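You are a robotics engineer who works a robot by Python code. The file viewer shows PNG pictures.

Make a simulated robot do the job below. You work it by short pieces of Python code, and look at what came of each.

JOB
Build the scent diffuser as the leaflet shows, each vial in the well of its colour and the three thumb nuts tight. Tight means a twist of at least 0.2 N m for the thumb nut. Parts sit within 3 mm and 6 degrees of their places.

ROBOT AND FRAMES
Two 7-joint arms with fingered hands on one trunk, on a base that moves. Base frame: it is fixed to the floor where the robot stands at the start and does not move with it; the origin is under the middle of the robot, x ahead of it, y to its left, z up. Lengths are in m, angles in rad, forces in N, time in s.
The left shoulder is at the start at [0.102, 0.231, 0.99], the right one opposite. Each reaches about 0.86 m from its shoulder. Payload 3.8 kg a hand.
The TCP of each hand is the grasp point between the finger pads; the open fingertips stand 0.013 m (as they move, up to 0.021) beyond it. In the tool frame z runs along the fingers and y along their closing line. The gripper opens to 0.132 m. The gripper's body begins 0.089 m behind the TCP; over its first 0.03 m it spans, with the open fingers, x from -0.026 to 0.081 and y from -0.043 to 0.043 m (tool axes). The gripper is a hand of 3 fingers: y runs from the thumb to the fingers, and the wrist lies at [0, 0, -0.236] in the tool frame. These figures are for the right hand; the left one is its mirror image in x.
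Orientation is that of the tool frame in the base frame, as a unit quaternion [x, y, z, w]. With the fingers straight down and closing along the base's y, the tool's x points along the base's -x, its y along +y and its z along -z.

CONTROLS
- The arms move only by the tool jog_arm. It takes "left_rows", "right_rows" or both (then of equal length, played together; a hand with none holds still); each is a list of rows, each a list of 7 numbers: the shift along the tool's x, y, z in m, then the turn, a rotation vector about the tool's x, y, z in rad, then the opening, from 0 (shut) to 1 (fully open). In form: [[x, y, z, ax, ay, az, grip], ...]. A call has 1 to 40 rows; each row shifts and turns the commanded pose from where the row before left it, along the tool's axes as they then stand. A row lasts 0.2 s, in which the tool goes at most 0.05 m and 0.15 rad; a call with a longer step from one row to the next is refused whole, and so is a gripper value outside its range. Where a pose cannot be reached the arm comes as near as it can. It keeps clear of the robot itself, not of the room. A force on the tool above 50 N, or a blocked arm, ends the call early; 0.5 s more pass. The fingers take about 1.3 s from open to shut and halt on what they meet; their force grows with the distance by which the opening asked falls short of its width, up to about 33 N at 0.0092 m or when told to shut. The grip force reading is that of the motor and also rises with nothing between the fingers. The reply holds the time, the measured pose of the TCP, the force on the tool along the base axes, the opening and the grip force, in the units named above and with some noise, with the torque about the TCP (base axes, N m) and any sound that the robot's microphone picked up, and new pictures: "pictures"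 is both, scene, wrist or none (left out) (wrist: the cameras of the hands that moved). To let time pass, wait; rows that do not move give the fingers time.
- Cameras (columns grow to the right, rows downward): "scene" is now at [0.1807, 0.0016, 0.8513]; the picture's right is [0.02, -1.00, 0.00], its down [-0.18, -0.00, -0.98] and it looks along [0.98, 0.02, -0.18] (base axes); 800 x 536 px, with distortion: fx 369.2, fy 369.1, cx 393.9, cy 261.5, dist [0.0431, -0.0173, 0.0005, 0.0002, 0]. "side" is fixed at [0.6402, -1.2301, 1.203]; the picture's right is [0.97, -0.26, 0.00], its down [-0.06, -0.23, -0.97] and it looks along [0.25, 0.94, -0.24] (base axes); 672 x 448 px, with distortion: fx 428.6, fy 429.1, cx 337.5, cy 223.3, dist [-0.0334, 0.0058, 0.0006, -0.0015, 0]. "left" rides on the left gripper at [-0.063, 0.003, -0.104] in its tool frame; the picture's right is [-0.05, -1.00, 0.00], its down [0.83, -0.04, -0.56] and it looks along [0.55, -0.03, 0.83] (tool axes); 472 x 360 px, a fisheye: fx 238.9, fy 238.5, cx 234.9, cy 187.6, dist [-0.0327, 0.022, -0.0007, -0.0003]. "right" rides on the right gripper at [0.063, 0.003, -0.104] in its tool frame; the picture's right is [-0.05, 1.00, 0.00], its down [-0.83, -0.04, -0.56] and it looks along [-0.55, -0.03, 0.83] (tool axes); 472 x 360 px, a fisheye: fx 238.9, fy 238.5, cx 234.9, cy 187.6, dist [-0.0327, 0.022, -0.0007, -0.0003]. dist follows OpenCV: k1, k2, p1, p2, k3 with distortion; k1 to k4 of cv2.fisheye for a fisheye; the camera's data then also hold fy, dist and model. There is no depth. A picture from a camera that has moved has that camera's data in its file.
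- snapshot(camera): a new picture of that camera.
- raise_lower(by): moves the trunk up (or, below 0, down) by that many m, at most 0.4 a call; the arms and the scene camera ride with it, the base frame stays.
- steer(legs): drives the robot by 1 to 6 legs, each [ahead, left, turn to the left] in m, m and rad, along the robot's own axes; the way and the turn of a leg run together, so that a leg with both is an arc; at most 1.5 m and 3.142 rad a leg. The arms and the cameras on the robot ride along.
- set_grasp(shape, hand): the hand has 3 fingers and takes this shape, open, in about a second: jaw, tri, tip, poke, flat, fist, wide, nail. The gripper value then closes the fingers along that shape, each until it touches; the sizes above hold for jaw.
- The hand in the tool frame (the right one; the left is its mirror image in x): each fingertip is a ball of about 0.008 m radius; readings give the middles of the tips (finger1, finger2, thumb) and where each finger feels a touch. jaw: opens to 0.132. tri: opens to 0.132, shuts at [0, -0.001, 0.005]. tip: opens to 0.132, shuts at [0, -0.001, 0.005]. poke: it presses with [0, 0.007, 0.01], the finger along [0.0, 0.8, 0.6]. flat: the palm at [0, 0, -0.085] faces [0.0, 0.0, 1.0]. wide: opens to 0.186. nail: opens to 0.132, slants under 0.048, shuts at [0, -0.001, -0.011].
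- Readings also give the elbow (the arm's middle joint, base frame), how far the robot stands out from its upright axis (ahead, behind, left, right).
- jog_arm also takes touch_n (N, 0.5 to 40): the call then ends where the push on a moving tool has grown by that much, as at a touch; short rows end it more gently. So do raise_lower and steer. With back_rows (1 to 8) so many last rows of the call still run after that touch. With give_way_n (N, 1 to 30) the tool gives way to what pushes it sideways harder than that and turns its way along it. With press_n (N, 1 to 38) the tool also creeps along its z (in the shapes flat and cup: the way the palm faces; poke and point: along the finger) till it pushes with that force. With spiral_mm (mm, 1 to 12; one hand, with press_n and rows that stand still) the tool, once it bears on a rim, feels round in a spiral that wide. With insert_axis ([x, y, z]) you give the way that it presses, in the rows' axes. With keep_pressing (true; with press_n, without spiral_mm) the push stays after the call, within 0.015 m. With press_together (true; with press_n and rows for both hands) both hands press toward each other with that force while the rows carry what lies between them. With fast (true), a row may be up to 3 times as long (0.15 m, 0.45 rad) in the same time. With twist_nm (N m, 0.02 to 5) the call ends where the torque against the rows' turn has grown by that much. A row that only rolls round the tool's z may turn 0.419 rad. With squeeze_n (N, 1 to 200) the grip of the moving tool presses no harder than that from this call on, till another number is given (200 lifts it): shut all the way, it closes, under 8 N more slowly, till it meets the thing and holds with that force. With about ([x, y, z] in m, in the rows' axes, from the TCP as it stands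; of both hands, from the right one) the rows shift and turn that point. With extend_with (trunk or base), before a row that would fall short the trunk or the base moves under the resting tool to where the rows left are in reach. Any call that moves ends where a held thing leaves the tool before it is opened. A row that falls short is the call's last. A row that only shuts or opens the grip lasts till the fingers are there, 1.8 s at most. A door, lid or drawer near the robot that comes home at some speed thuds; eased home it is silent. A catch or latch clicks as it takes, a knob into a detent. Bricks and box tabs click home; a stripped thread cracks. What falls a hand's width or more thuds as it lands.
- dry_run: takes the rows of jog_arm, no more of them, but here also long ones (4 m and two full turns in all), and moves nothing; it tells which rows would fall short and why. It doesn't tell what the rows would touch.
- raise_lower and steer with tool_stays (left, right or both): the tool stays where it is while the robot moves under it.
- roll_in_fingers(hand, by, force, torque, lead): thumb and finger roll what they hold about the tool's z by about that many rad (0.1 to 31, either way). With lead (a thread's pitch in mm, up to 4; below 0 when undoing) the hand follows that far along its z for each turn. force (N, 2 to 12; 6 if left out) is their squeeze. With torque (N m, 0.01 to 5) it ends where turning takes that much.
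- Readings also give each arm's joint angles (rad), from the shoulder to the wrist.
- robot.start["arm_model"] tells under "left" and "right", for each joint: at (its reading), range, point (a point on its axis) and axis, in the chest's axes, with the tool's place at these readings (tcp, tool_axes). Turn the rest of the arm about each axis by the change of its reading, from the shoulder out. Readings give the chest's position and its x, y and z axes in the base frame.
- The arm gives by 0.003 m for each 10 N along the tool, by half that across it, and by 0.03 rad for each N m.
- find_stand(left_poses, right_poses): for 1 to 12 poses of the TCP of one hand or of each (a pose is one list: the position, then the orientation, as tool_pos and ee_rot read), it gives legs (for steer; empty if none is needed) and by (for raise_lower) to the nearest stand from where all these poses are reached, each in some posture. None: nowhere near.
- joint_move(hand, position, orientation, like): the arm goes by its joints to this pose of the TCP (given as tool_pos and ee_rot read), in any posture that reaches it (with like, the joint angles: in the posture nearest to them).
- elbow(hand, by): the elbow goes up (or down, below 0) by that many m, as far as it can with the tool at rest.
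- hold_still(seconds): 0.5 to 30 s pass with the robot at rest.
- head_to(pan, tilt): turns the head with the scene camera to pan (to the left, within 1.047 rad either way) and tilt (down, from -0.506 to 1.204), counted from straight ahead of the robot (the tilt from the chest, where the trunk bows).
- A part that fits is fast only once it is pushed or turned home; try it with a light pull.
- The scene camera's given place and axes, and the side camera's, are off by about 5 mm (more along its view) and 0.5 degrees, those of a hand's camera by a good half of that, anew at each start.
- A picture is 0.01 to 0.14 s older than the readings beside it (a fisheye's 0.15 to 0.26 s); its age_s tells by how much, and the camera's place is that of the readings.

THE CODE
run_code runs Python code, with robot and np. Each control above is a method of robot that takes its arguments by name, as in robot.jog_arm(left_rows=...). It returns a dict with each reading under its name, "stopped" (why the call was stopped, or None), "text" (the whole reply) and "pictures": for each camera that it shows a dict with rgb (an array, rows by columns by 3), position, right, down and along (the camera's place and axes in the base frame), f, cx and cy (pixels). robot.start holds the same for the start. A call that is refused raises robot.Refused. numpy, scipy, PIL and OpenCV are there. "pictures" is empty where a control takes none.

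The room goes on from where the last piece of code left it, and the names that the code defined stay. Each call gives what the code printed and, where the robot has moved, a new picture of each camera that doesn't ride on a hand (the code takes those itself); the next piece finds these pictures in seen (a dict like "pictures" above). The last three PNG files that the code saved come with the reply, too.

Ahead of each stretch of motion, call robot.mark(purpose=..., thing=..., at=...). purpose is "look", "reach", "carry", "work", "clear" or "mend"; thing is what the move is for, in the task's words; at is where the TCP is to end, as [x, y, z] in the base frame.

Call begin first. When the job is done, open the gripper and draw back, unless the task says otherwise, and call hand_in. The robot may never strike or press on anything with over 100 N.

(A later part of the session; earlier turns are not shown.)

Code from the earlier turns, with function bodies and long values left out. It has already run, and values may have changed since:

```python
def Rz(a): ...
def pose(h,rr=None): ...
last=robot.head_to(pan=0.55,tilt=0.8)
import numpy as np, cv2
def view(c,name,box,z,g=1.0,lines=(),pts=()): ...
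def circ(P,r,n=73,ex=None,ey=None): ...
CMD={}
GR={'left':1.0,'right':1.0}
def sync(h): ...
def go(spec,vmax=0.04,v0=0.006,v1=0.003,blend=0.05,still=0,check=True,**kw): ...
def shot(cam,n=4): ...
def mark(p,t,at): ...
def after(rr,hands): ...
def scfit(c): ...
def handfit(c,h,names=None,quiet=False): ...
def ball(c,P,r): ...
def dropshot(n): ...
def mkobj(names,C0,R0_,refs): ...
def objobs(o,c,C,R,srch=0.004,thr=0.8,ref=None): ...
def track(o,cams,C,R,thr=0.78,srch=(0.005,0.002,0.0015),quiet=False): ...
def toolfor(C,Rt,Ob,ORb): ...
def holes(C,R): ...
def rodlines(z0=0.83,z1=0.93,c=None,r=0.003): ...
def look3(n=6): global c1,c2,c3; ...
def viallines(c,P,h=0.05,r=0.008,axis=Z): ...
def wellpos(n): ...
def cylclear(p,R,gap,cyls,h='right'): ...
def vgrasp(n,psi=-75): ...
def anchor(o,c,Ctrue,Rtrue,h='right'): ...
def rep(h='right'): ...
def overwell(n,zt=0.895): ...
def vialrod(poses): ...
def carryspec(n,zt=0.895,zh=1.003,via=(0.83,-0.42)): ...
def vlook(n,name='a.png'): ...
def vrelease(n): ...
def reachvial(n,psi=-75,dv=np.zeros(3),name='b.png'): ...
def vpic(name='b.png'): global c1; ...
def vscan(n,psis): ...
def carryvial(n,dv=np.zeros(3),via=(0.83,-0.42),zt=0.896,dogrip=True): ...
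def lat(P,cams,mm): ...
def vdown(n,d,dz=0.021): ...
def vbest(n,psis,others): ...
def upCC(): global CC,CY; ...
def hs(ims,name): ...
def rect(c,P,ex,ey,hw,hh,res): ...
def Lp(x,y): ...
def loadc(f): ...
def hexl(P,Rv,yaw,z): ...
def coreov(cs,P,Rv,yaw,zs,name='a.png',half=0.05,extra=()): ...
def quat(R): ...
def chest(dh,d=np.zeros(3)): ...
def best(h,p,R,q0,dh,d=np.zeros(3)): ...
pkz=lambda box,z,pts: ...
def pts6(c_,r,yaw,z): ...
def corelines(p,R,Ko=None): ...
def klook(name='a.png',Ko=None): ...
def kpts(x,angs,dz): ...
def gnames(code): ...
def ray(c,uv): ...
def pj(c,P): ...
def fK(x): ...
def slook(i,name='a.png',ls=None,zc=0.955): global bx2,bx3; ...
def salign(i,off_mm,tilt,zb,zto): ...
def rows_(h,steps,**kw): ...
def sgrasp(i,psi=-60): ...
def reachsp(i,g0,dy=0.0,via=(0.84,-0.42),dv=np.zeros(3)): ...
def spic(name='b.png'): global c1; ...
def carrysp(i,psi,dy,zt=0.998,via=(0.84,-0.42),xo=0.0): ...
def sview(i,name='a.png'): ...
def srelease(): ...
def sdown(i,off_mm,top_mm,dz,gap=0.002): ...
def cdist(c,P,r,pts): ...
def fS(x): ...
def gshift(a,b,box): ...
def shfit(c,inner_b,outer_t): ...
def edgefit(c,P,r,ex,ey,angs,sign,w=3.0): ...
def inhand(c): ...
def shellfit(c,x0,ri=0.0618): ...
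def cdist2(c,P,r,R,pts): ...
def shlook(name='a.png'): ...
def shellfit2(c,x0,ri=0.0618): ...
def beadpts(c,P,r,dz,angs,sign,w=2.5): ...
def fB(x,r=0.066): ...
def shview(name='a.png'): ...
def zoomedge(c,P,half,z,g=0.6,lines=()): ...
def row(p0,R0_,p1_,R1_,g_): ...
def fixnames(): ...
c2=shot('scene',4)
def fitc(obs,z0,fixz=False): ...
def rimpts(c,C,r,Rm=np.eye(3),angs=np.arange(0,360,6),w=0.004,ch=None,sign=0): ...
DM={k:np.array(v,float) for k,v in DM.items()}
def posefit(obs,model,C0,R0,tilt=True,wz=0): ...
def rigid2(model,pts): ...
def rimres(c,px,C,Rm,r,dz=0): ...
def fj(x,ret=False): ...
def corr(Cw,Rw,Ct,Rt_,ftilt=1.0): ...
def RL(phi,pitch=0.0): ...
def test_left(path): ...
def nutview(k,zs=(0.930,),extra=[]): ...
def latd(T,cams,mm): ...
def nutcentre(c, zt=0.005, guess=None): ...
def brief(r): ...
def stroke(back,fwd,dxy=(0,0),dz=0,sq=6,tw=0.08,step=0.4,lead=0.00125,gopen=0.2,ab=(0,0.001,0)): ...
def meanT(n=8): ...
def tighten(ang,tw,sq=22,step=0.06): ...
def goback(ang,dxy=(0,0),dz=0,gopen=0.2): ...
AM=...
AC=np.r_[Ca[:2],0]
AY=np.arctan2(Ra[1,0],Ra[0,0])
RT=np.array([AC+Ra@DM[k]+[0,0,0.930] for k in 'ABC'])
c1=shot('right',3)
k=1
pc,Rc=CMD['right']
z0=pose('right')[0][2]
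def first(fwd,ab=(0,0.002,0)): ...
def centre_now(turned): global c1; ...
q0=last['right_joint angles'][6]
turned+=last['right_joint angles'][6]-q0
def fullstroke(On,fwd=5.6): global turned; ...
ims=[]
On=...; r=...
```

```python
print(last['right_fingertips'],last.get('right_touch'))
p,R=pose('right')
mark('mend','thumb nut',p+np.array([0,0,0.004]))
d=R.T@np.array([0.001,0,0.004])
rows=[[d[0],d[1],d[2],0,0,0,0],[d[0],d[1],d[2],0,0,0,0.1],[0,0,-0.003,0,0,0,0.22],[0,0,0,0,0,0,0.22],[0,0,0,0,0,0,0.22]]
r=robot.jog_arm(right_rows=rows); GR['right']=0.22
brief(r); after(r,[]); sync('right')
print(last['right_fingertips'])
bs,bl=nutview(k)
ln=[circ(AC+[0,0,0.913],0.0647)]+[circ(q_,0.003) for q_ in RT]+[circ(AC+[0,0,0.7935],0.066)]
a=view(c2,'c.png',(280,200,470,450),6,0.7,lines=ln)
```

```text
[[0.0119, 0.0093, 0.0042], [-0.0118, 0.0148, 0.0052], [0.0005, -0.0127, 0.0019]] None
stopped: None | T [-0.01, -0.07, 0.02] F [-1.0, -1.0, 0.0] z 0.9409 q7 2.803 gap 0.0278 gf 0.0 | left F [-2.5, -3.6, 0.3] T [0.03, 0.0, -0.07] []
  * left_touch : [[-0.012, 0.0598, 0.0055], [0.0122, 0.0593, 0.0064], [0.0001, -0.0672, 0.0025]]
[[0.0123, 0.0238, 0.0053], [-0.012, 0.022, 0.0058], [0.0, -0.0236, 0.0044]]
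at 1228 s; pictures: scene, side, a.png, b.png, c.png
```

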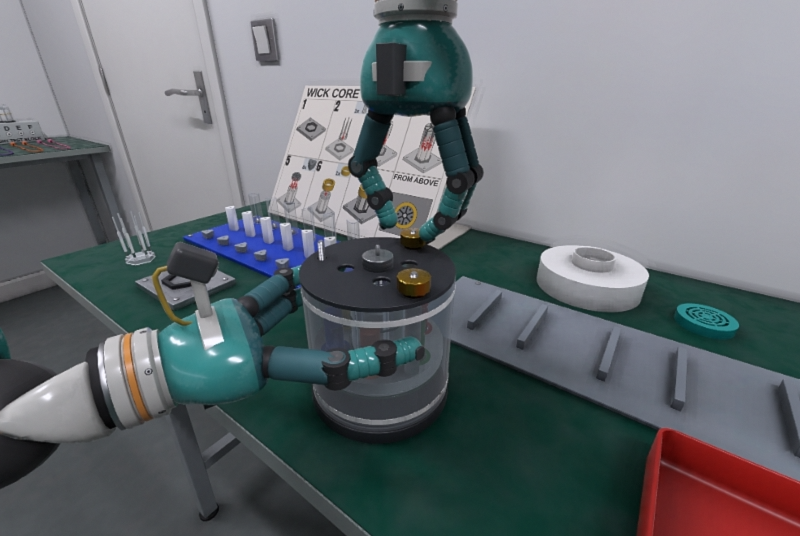

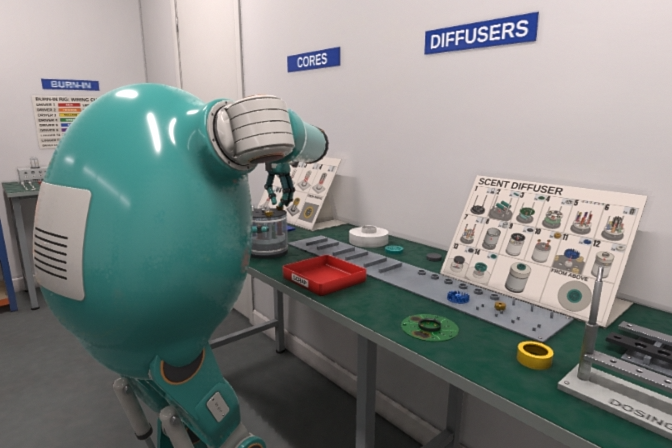

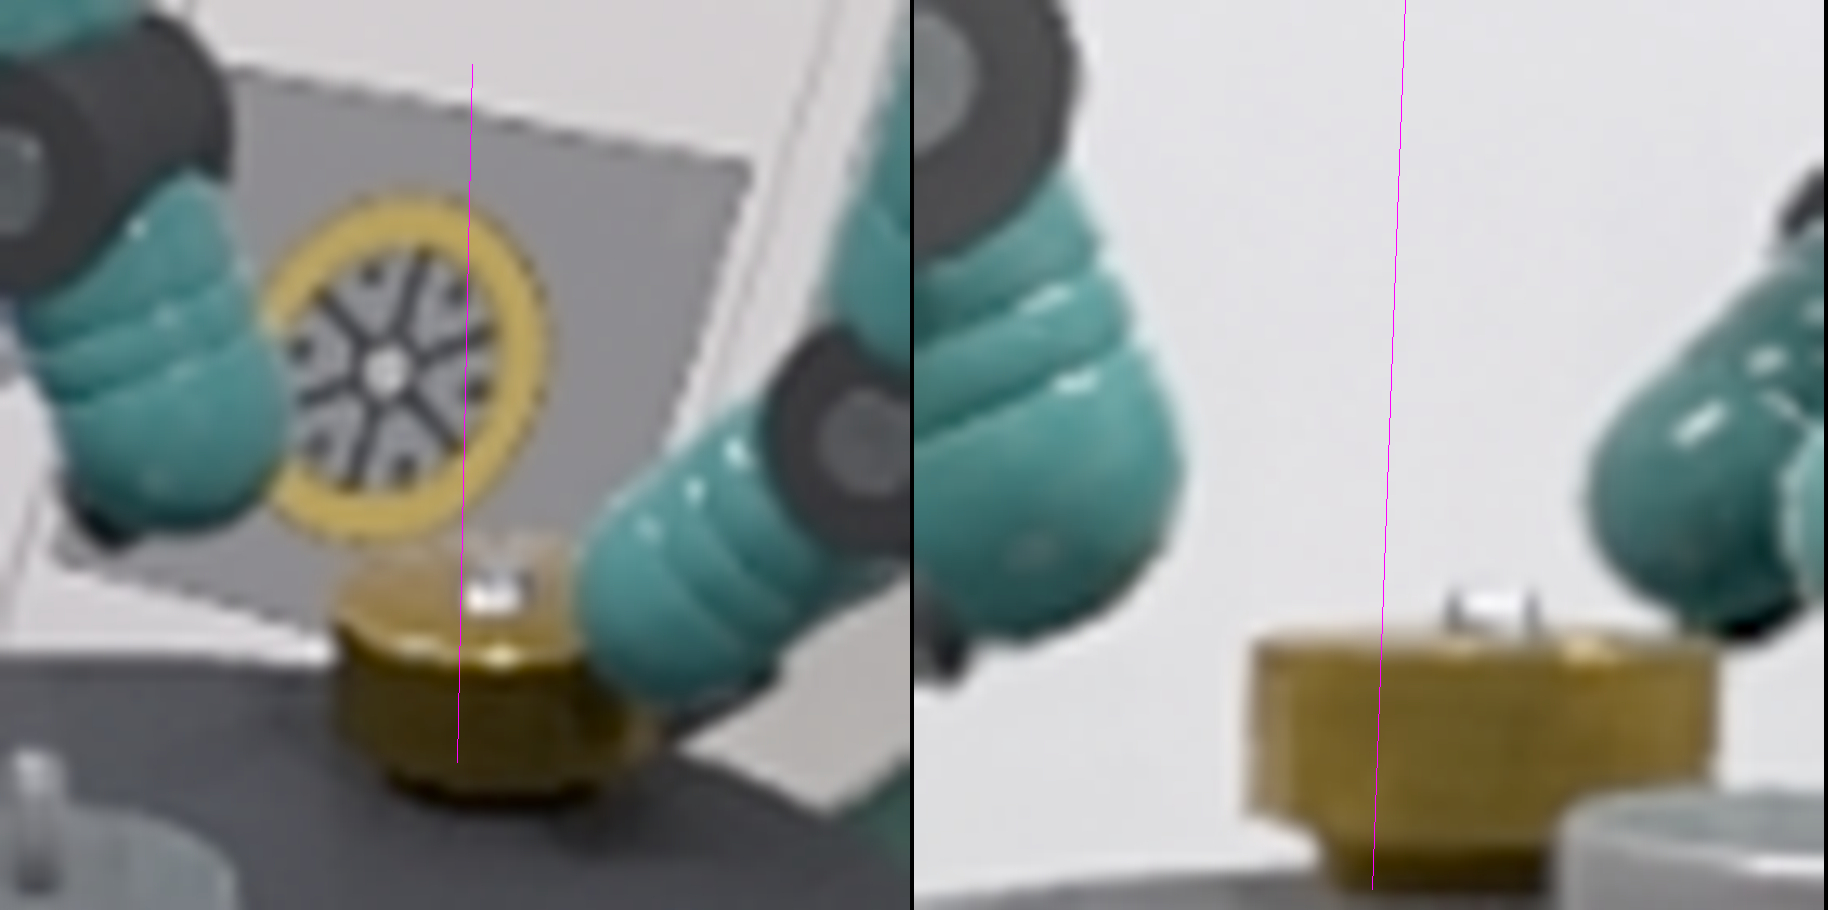

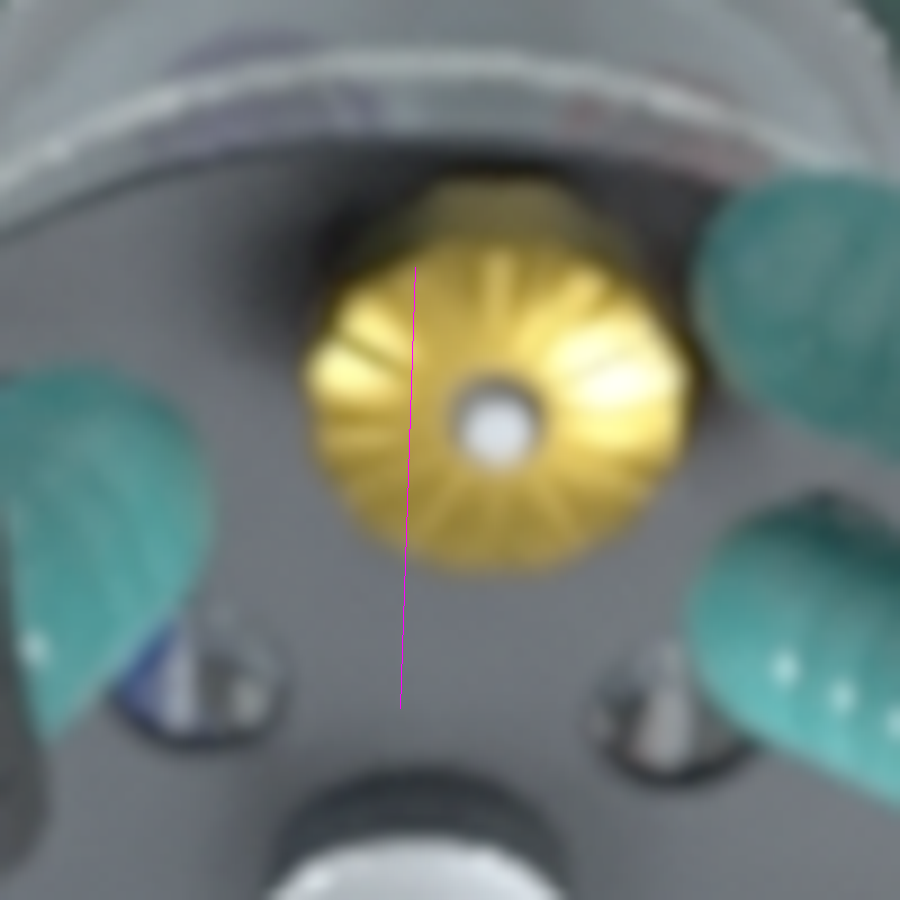

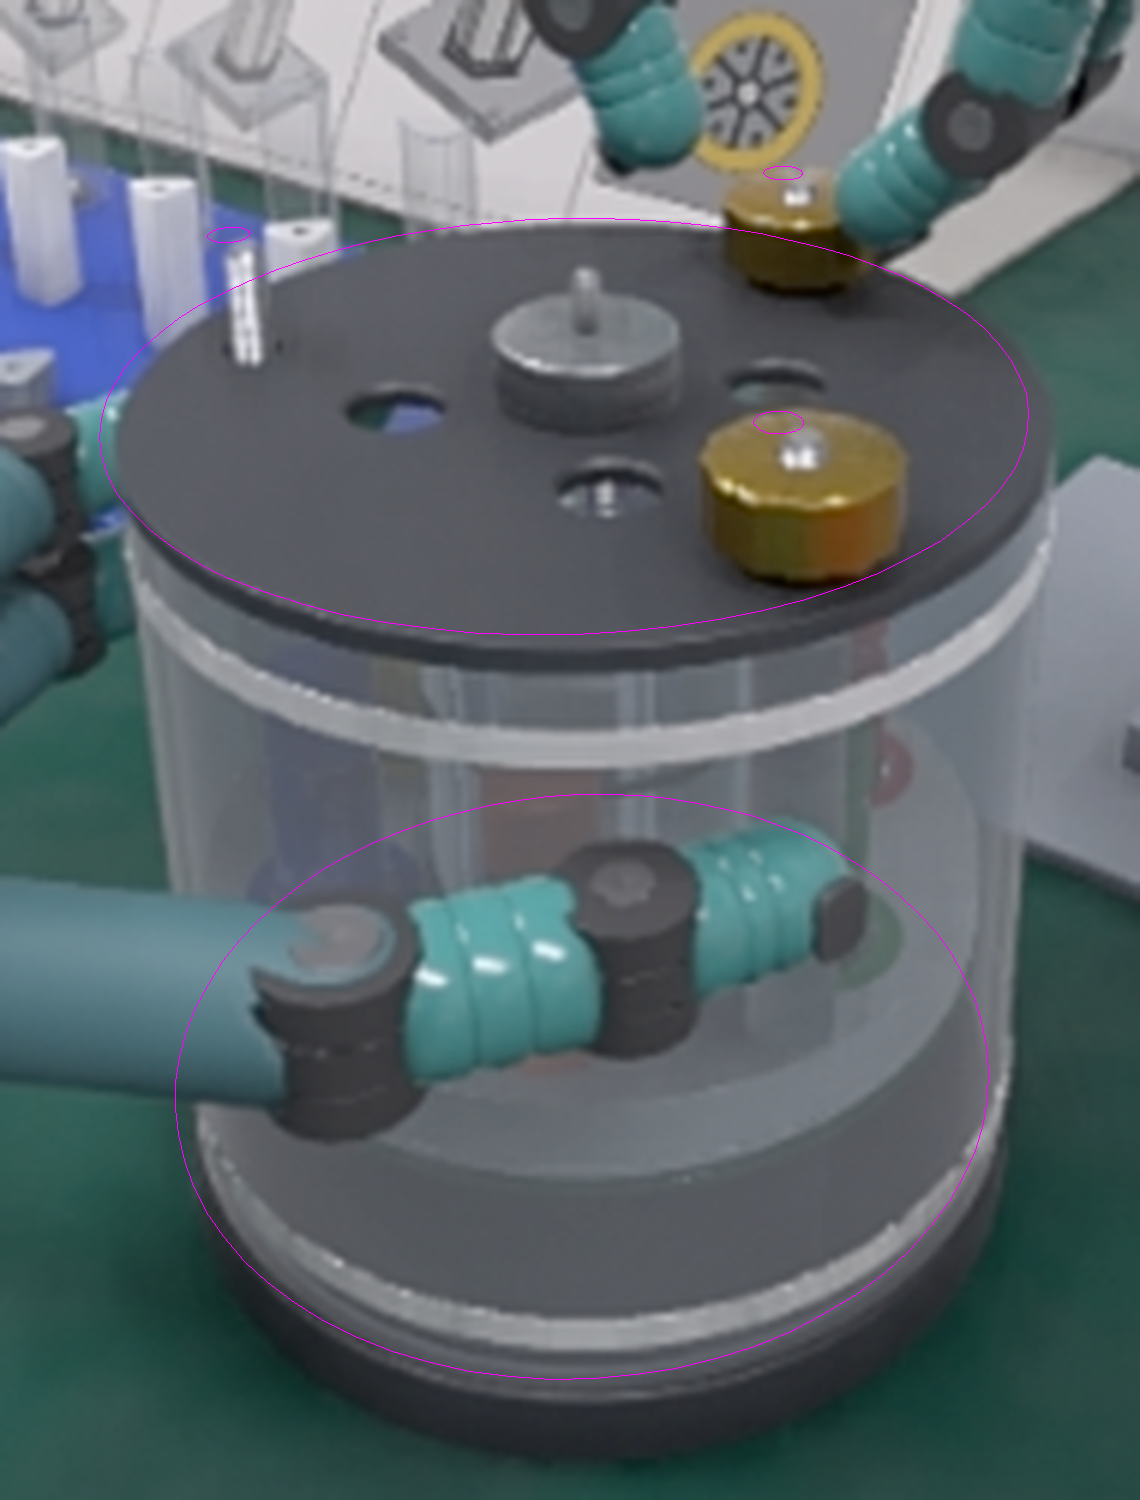

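```python
b1=(110,90,370,330)
a=view(c1,'a.png',b1,7,0.7)
o2=dict(zip(['A','B','C','s','m','v1','v4'],pkz((280,200,470,450),6,[(243,245),(797,183),(802,443),(585,273),(586,333),(396,408),(610,490)])))
Ca,Ra=posefit([(c2,o2)],AM,AC+[0,0,0.913],Rz(AY),tilt=False,wz=3000)
```

```text
C [ 0.7345 -0.2366  0.913 ] rot deg (u,v,z) [ 0.    0.   -0.89] res [ 0.   0.1  0.7 -0.2  0.4 -1.1 -0.1 -0.1 -0.   0.2 -0.4  0.6 -0.6  0.4]
at 1228 s; pictures: a.png
```

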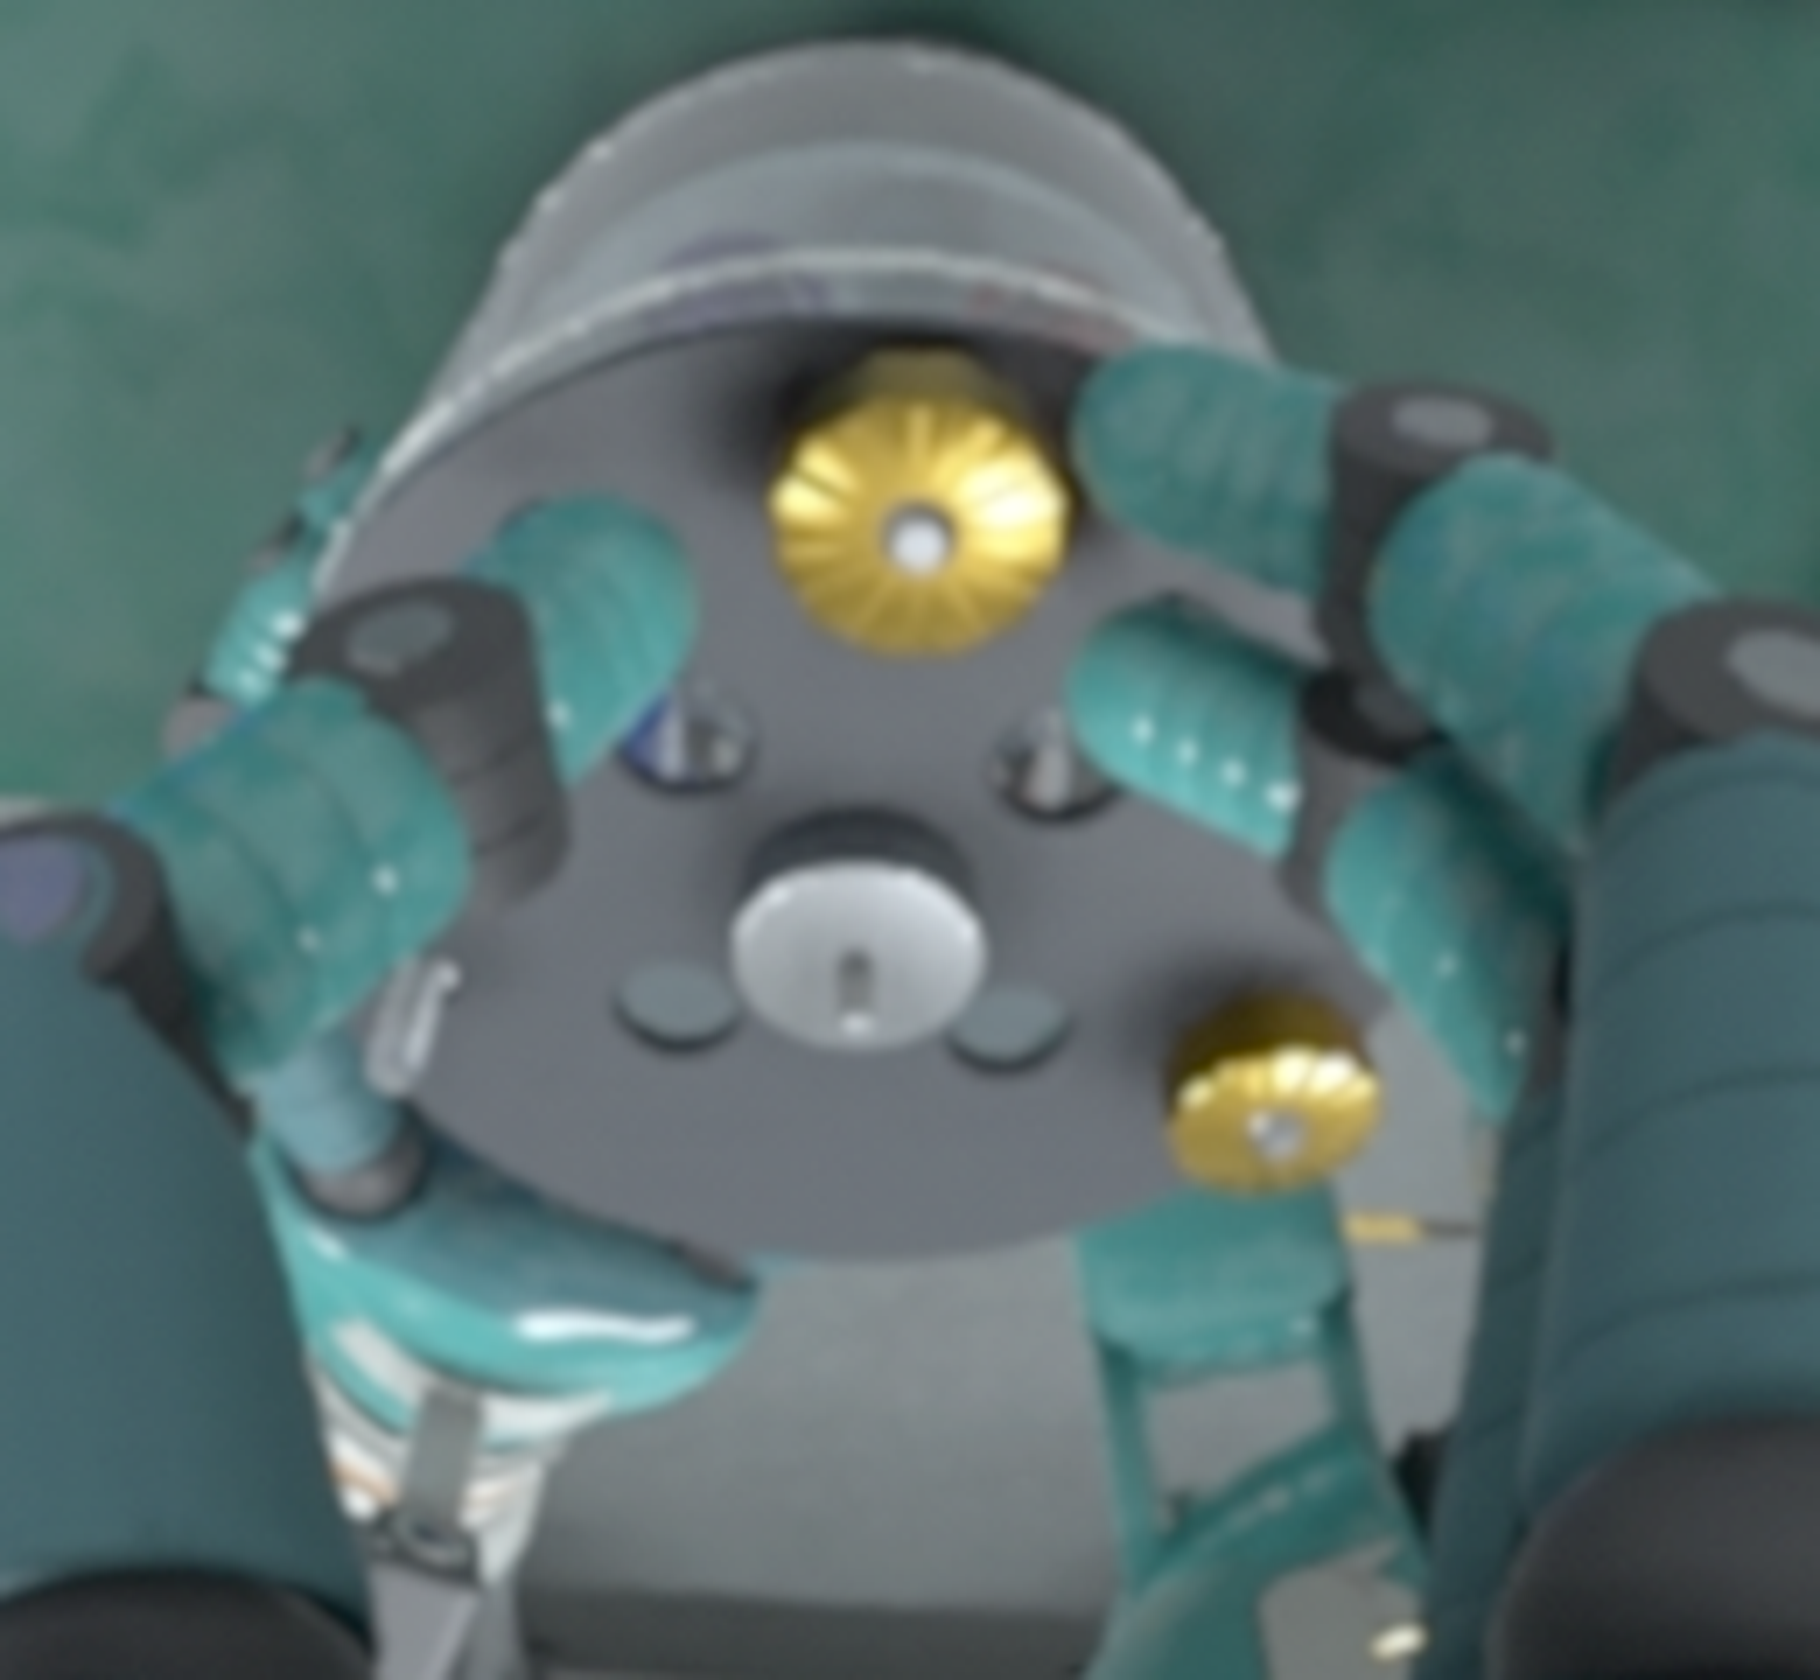

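```python
AM['v2']=DM['v2']
o1=dict(zip(['A','B','C','s','m','v1','v4','v2','v3'],pkz(b1,7,[(395,1072),(918,544),(1278,1138),(856,1023),(858,955),(678,1005),(1008,1027),(686,738),(1058,765)])))
Ch,Rh_=posefit([(c1,o1)],AM,Ca,Ra,tilt=False)
p,R=pose('right')
Nt=Ch+Rh_@(DM['B']+[0,0,0.0146])
On=R.T@(Nt-p); print(On)
AC=np.r_[Ca[:2],0]; AY=np.arctan2(Ra[1,0],Ra[0,0]); RT=np.array([AC+Ra@DM[k_]+[0,0,0.930] for k_ in 'ABC'])
q7=last['right_joint angles'][6]
ang=q7+2.8; n=14
rows=[[On[0],On[1]-0.002,0,0,0,0,0.21]]+[[0,0,0,0,0,-ang/n,0.21]]*n+[[0,0,(On[2]-0.0025)/3,0,0,0,0.21]]*3+[[0,0,0,0,0,0,0.21]]*2
r=robot.jog_arm(right_rows=rows,about=[0,0.002,0]); GR['right']=0.21
brief(r); after(r,[]); sync('right')
c1=shot('right',3); p,R=pose('right')
print(nutcentre(c1,0.0025))
bs,bl=nutview(k)
```

```text
C [ 0.732  -0.238   0.9122] rot deg (u,v,z) [ 0.    0.   -0.72] res [-0.1  0.4 -0.4  0.4  0.   0.1  0.  -0.5 -0.1  0.2 -0.  -0.3 -0.2  0.1  0.3 -0.5  0.6  0. ]
[-0.0022  0.0025  0.0141]
stopped: None | T [0.0, 0.0, 0.03] F [0.9, -0.1, 1.9] z 0.9284 q7 -2.779 gap 0.0269 gf 0.1 | left F [-2.5, -2.4, -0.3] T [-0.04, 0.01, -0.14] []
  * left_touch : [[-0.0118, 0.0608, 0.0059], [0.0121, 0.0594, 0.0057], [-0.0001, -0.0675, 0.0031]]
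(array([-0.    ,  0.0033,  0.0025]), array([238., 174.]), np.float64(79.62280895522761))
at 1232 s; pictures: scene, side, a.png, b.png
```

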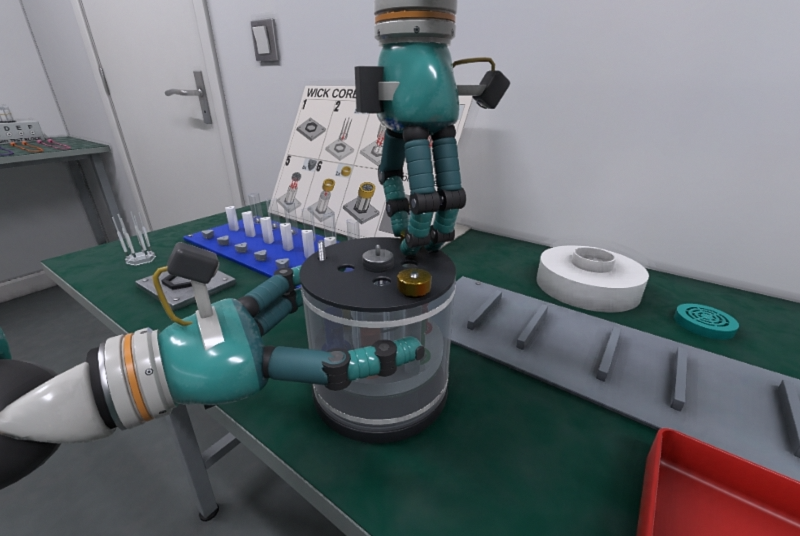

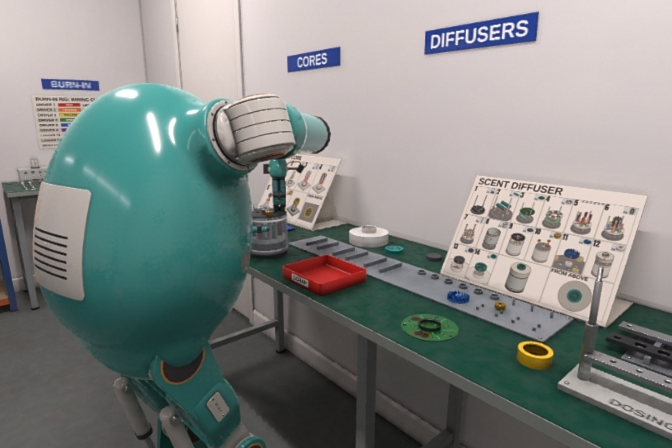

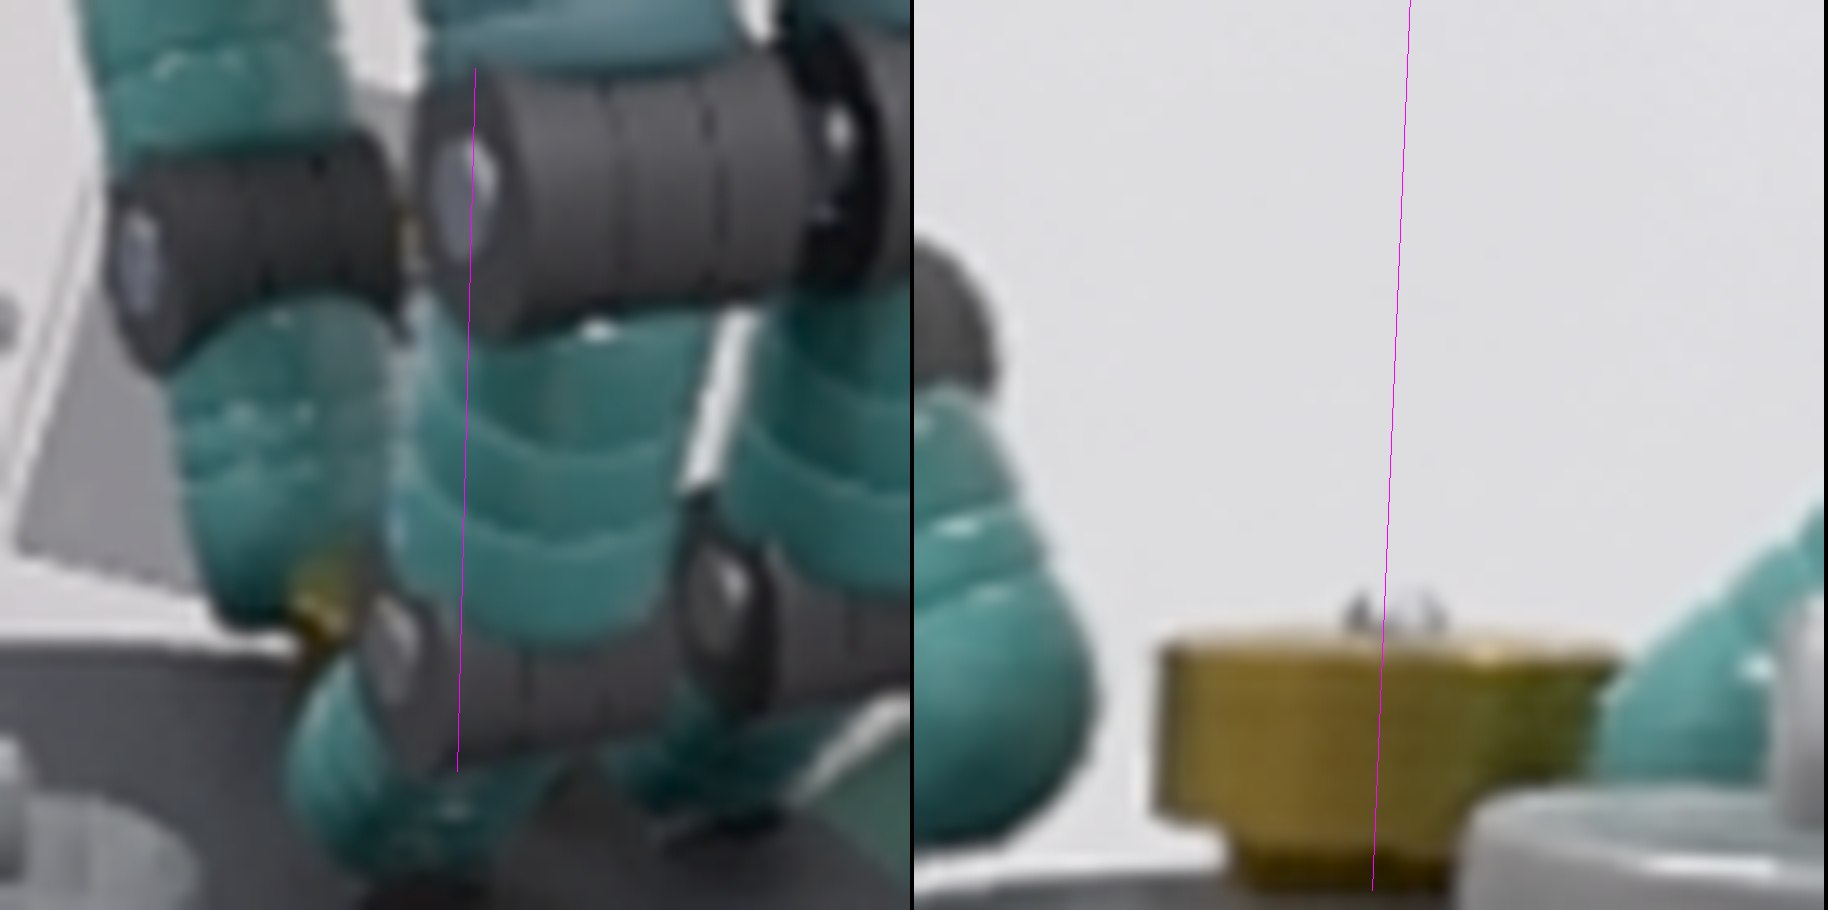

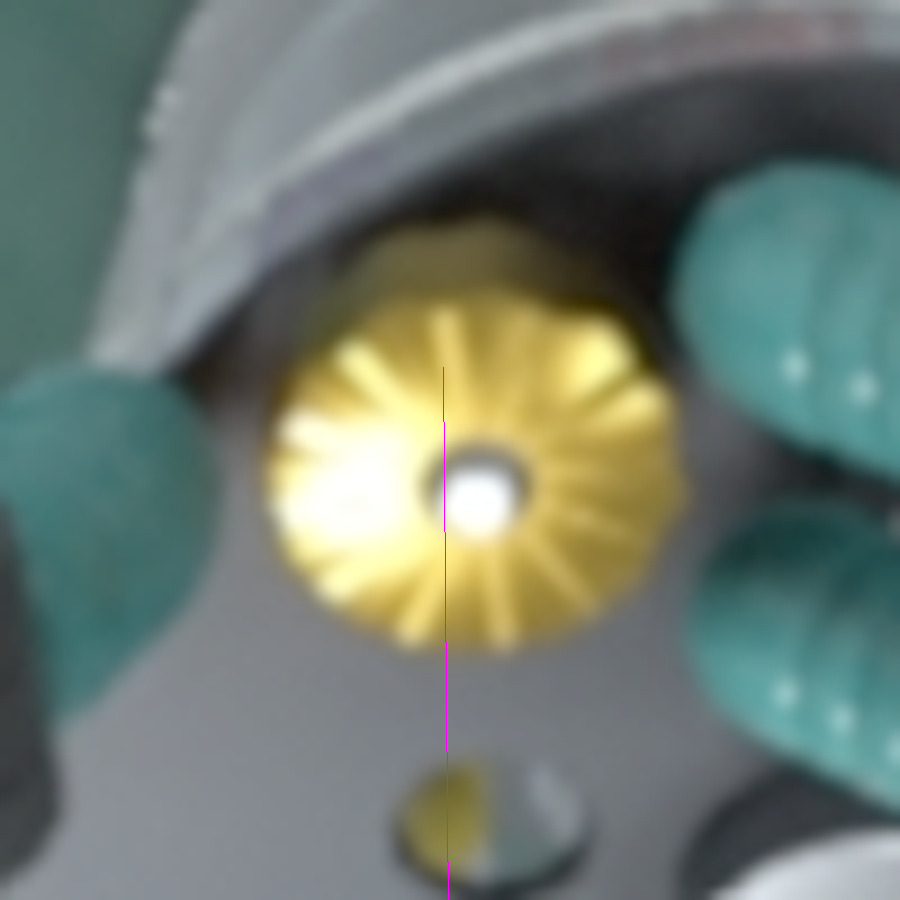

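```python
mark('work','thumb nut',RT[k]+np.array([0,0,0.0]))
def tighten(ang,tw,sq=22,step=0.06,pre=None,lead=0.0,ab=(0,0.0025,0)):
    n=int(np.ceil(ang/step))
    rows=([list(pre)+[0,0,0,GR['right']]] if pre is not None else [])+[[0,0,0,0,0,0,0]]+[[0,0,lead*ang/n/(2*np.pi),0,0,ang/n,0]]*n
    q0=last['right_joint angles'][6]
    r=robot.jog_arm(right_rows=rows,squeeze_n=sq,twist_nm=tw,about=list(ab))
    GR['right']=0
    brief(r); after(r,[]); sync('right'); print('turned',last['right_joint angles'][6]-q0)
    return r
r=tighten(5.5,0.30,step=0.15,pre=(0,0.0005,-0.001),lead=0.0006)
meanT(3)
bs,bl=nutview(k)
```

```text
stopped: stopped in row 13 (right hand): the held thing left the tool; the commanded pose is now the measured one | T [-0.07, 0.01, -0.02] F [-0.8, -3.0, 4.3] z 0.9379 q7 -1.398 gap 0.0067 gf 19.7 | left F [-1.0, -1.1, 1.7] T [0.02, 0.0, -0.02] []
STOPPED: stopped in row 13 (right hand): the held thing left the tool; the commanded pose is now the measured one
  * right_touch : [None, None, [-0.0003, -0.0025, 0.0089]]
  * stopped in row 13 (right hand) : the held thing left the tool; the commanded pose is now the measured one
turned 1.381
T [-0.01   0.007 -0.007] sd [0.022 0.017 0.017] F [-2.27 -2.    5.73] left T [-0.003  0.003 -0.007]
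at 1237 s; pictures: scene, side, a.png, b.png
```

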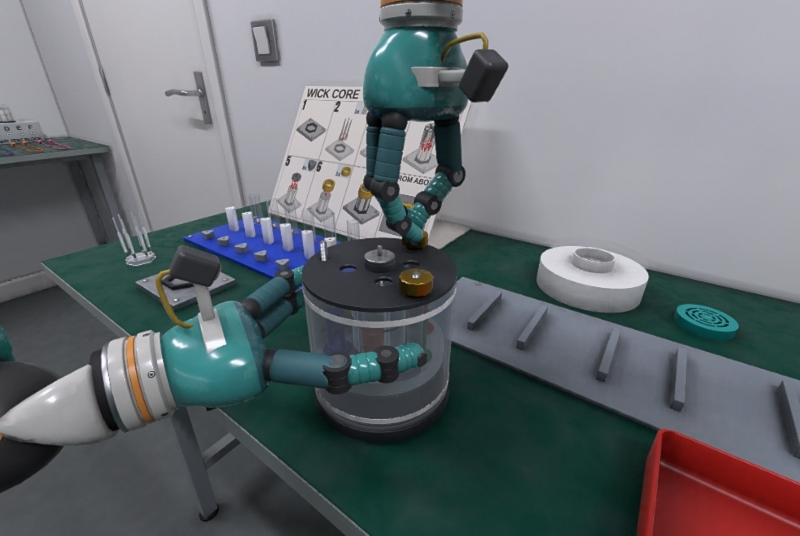

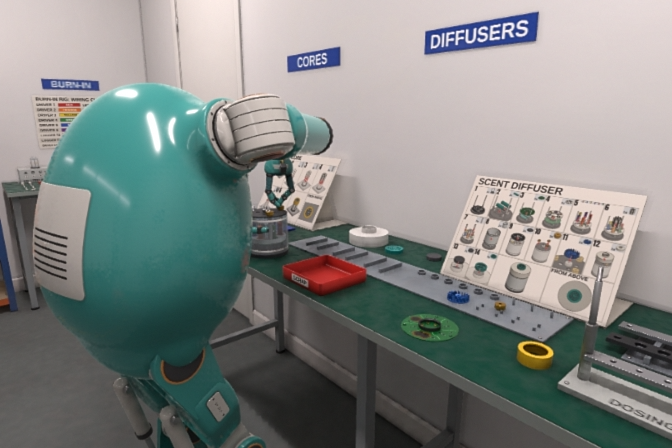

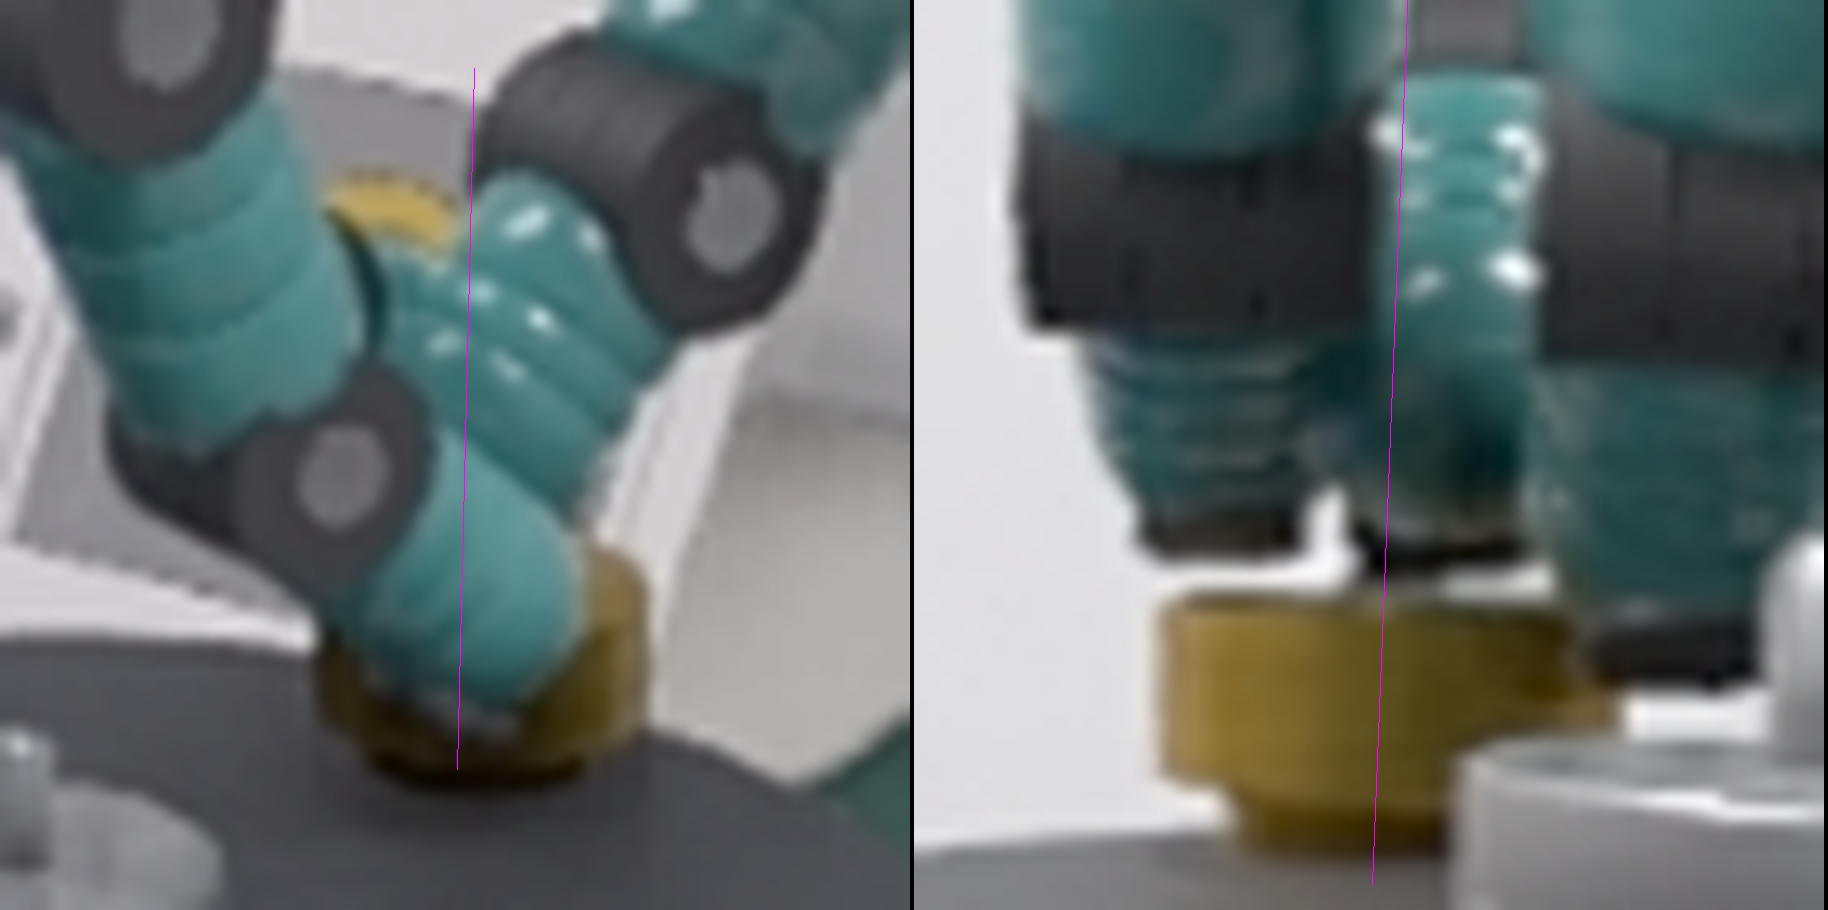

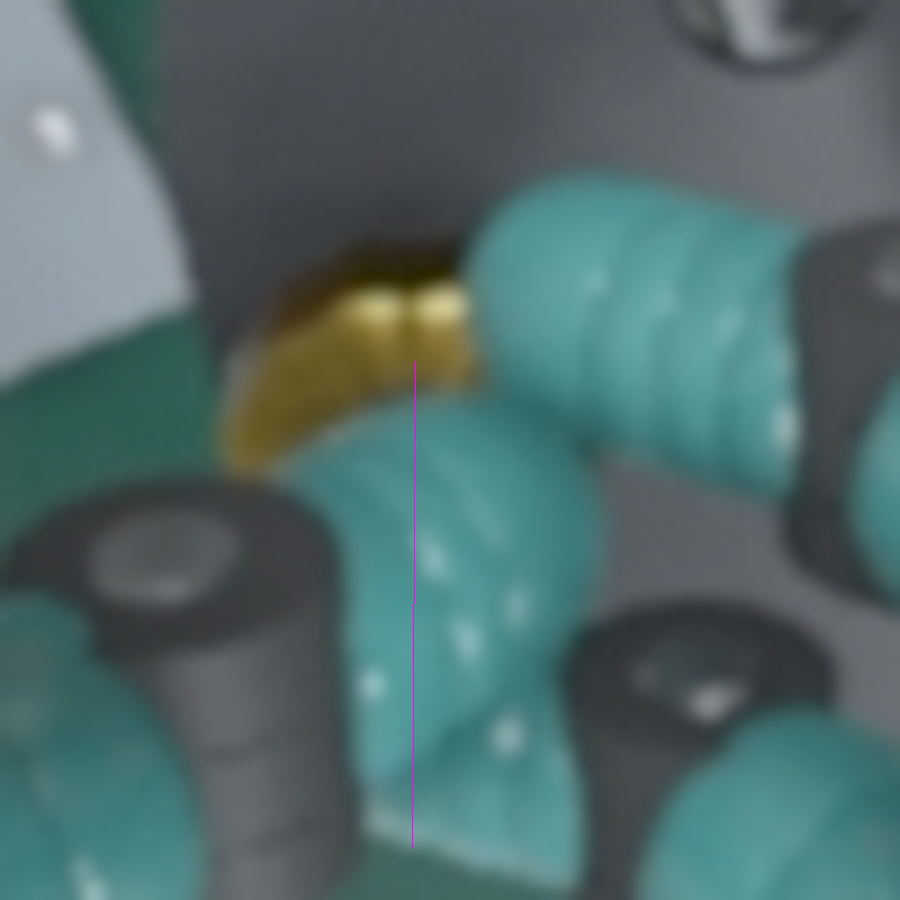

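```python
p,R=pose('right')
mark('mend','thumb nut',p+np.array([0,0,-0.008]))
rows=[[0,0,-0.002,0,0,0,0.1],[0,0,0,0,0,0,0.22]]+[[0,0,0,0,0,-0.35,0.22]]*4+[[0,0,0,0,0,0,0.22]]*2
r=robot.jog_arm(right_rows=rows); GR['right']=0.22
brief(r); after(r,[]); sync('right')
bs,bl=nutview(k)
a=view(c1,'c.png',b1,7,0.7)
```

```text
stopped: None | T [-0.02, -0.02, -0.01] F [-0.5, 0.1, -0.4] z 0.9387 q7 -2.798 gap 0.0295 gf 0.1 | left F [-0.9, -1.2, 0.0] T [-0.01, -0.01, 0.01] []
  * left_touch : [[-0.0123, 0.0625, 0.006], [0.0122, 0.0616, 0.006], [-0.0005, -0.0663, 0.0042]]
at 1240 s; pictures: scene, side, a.png, b.png, c.png
```

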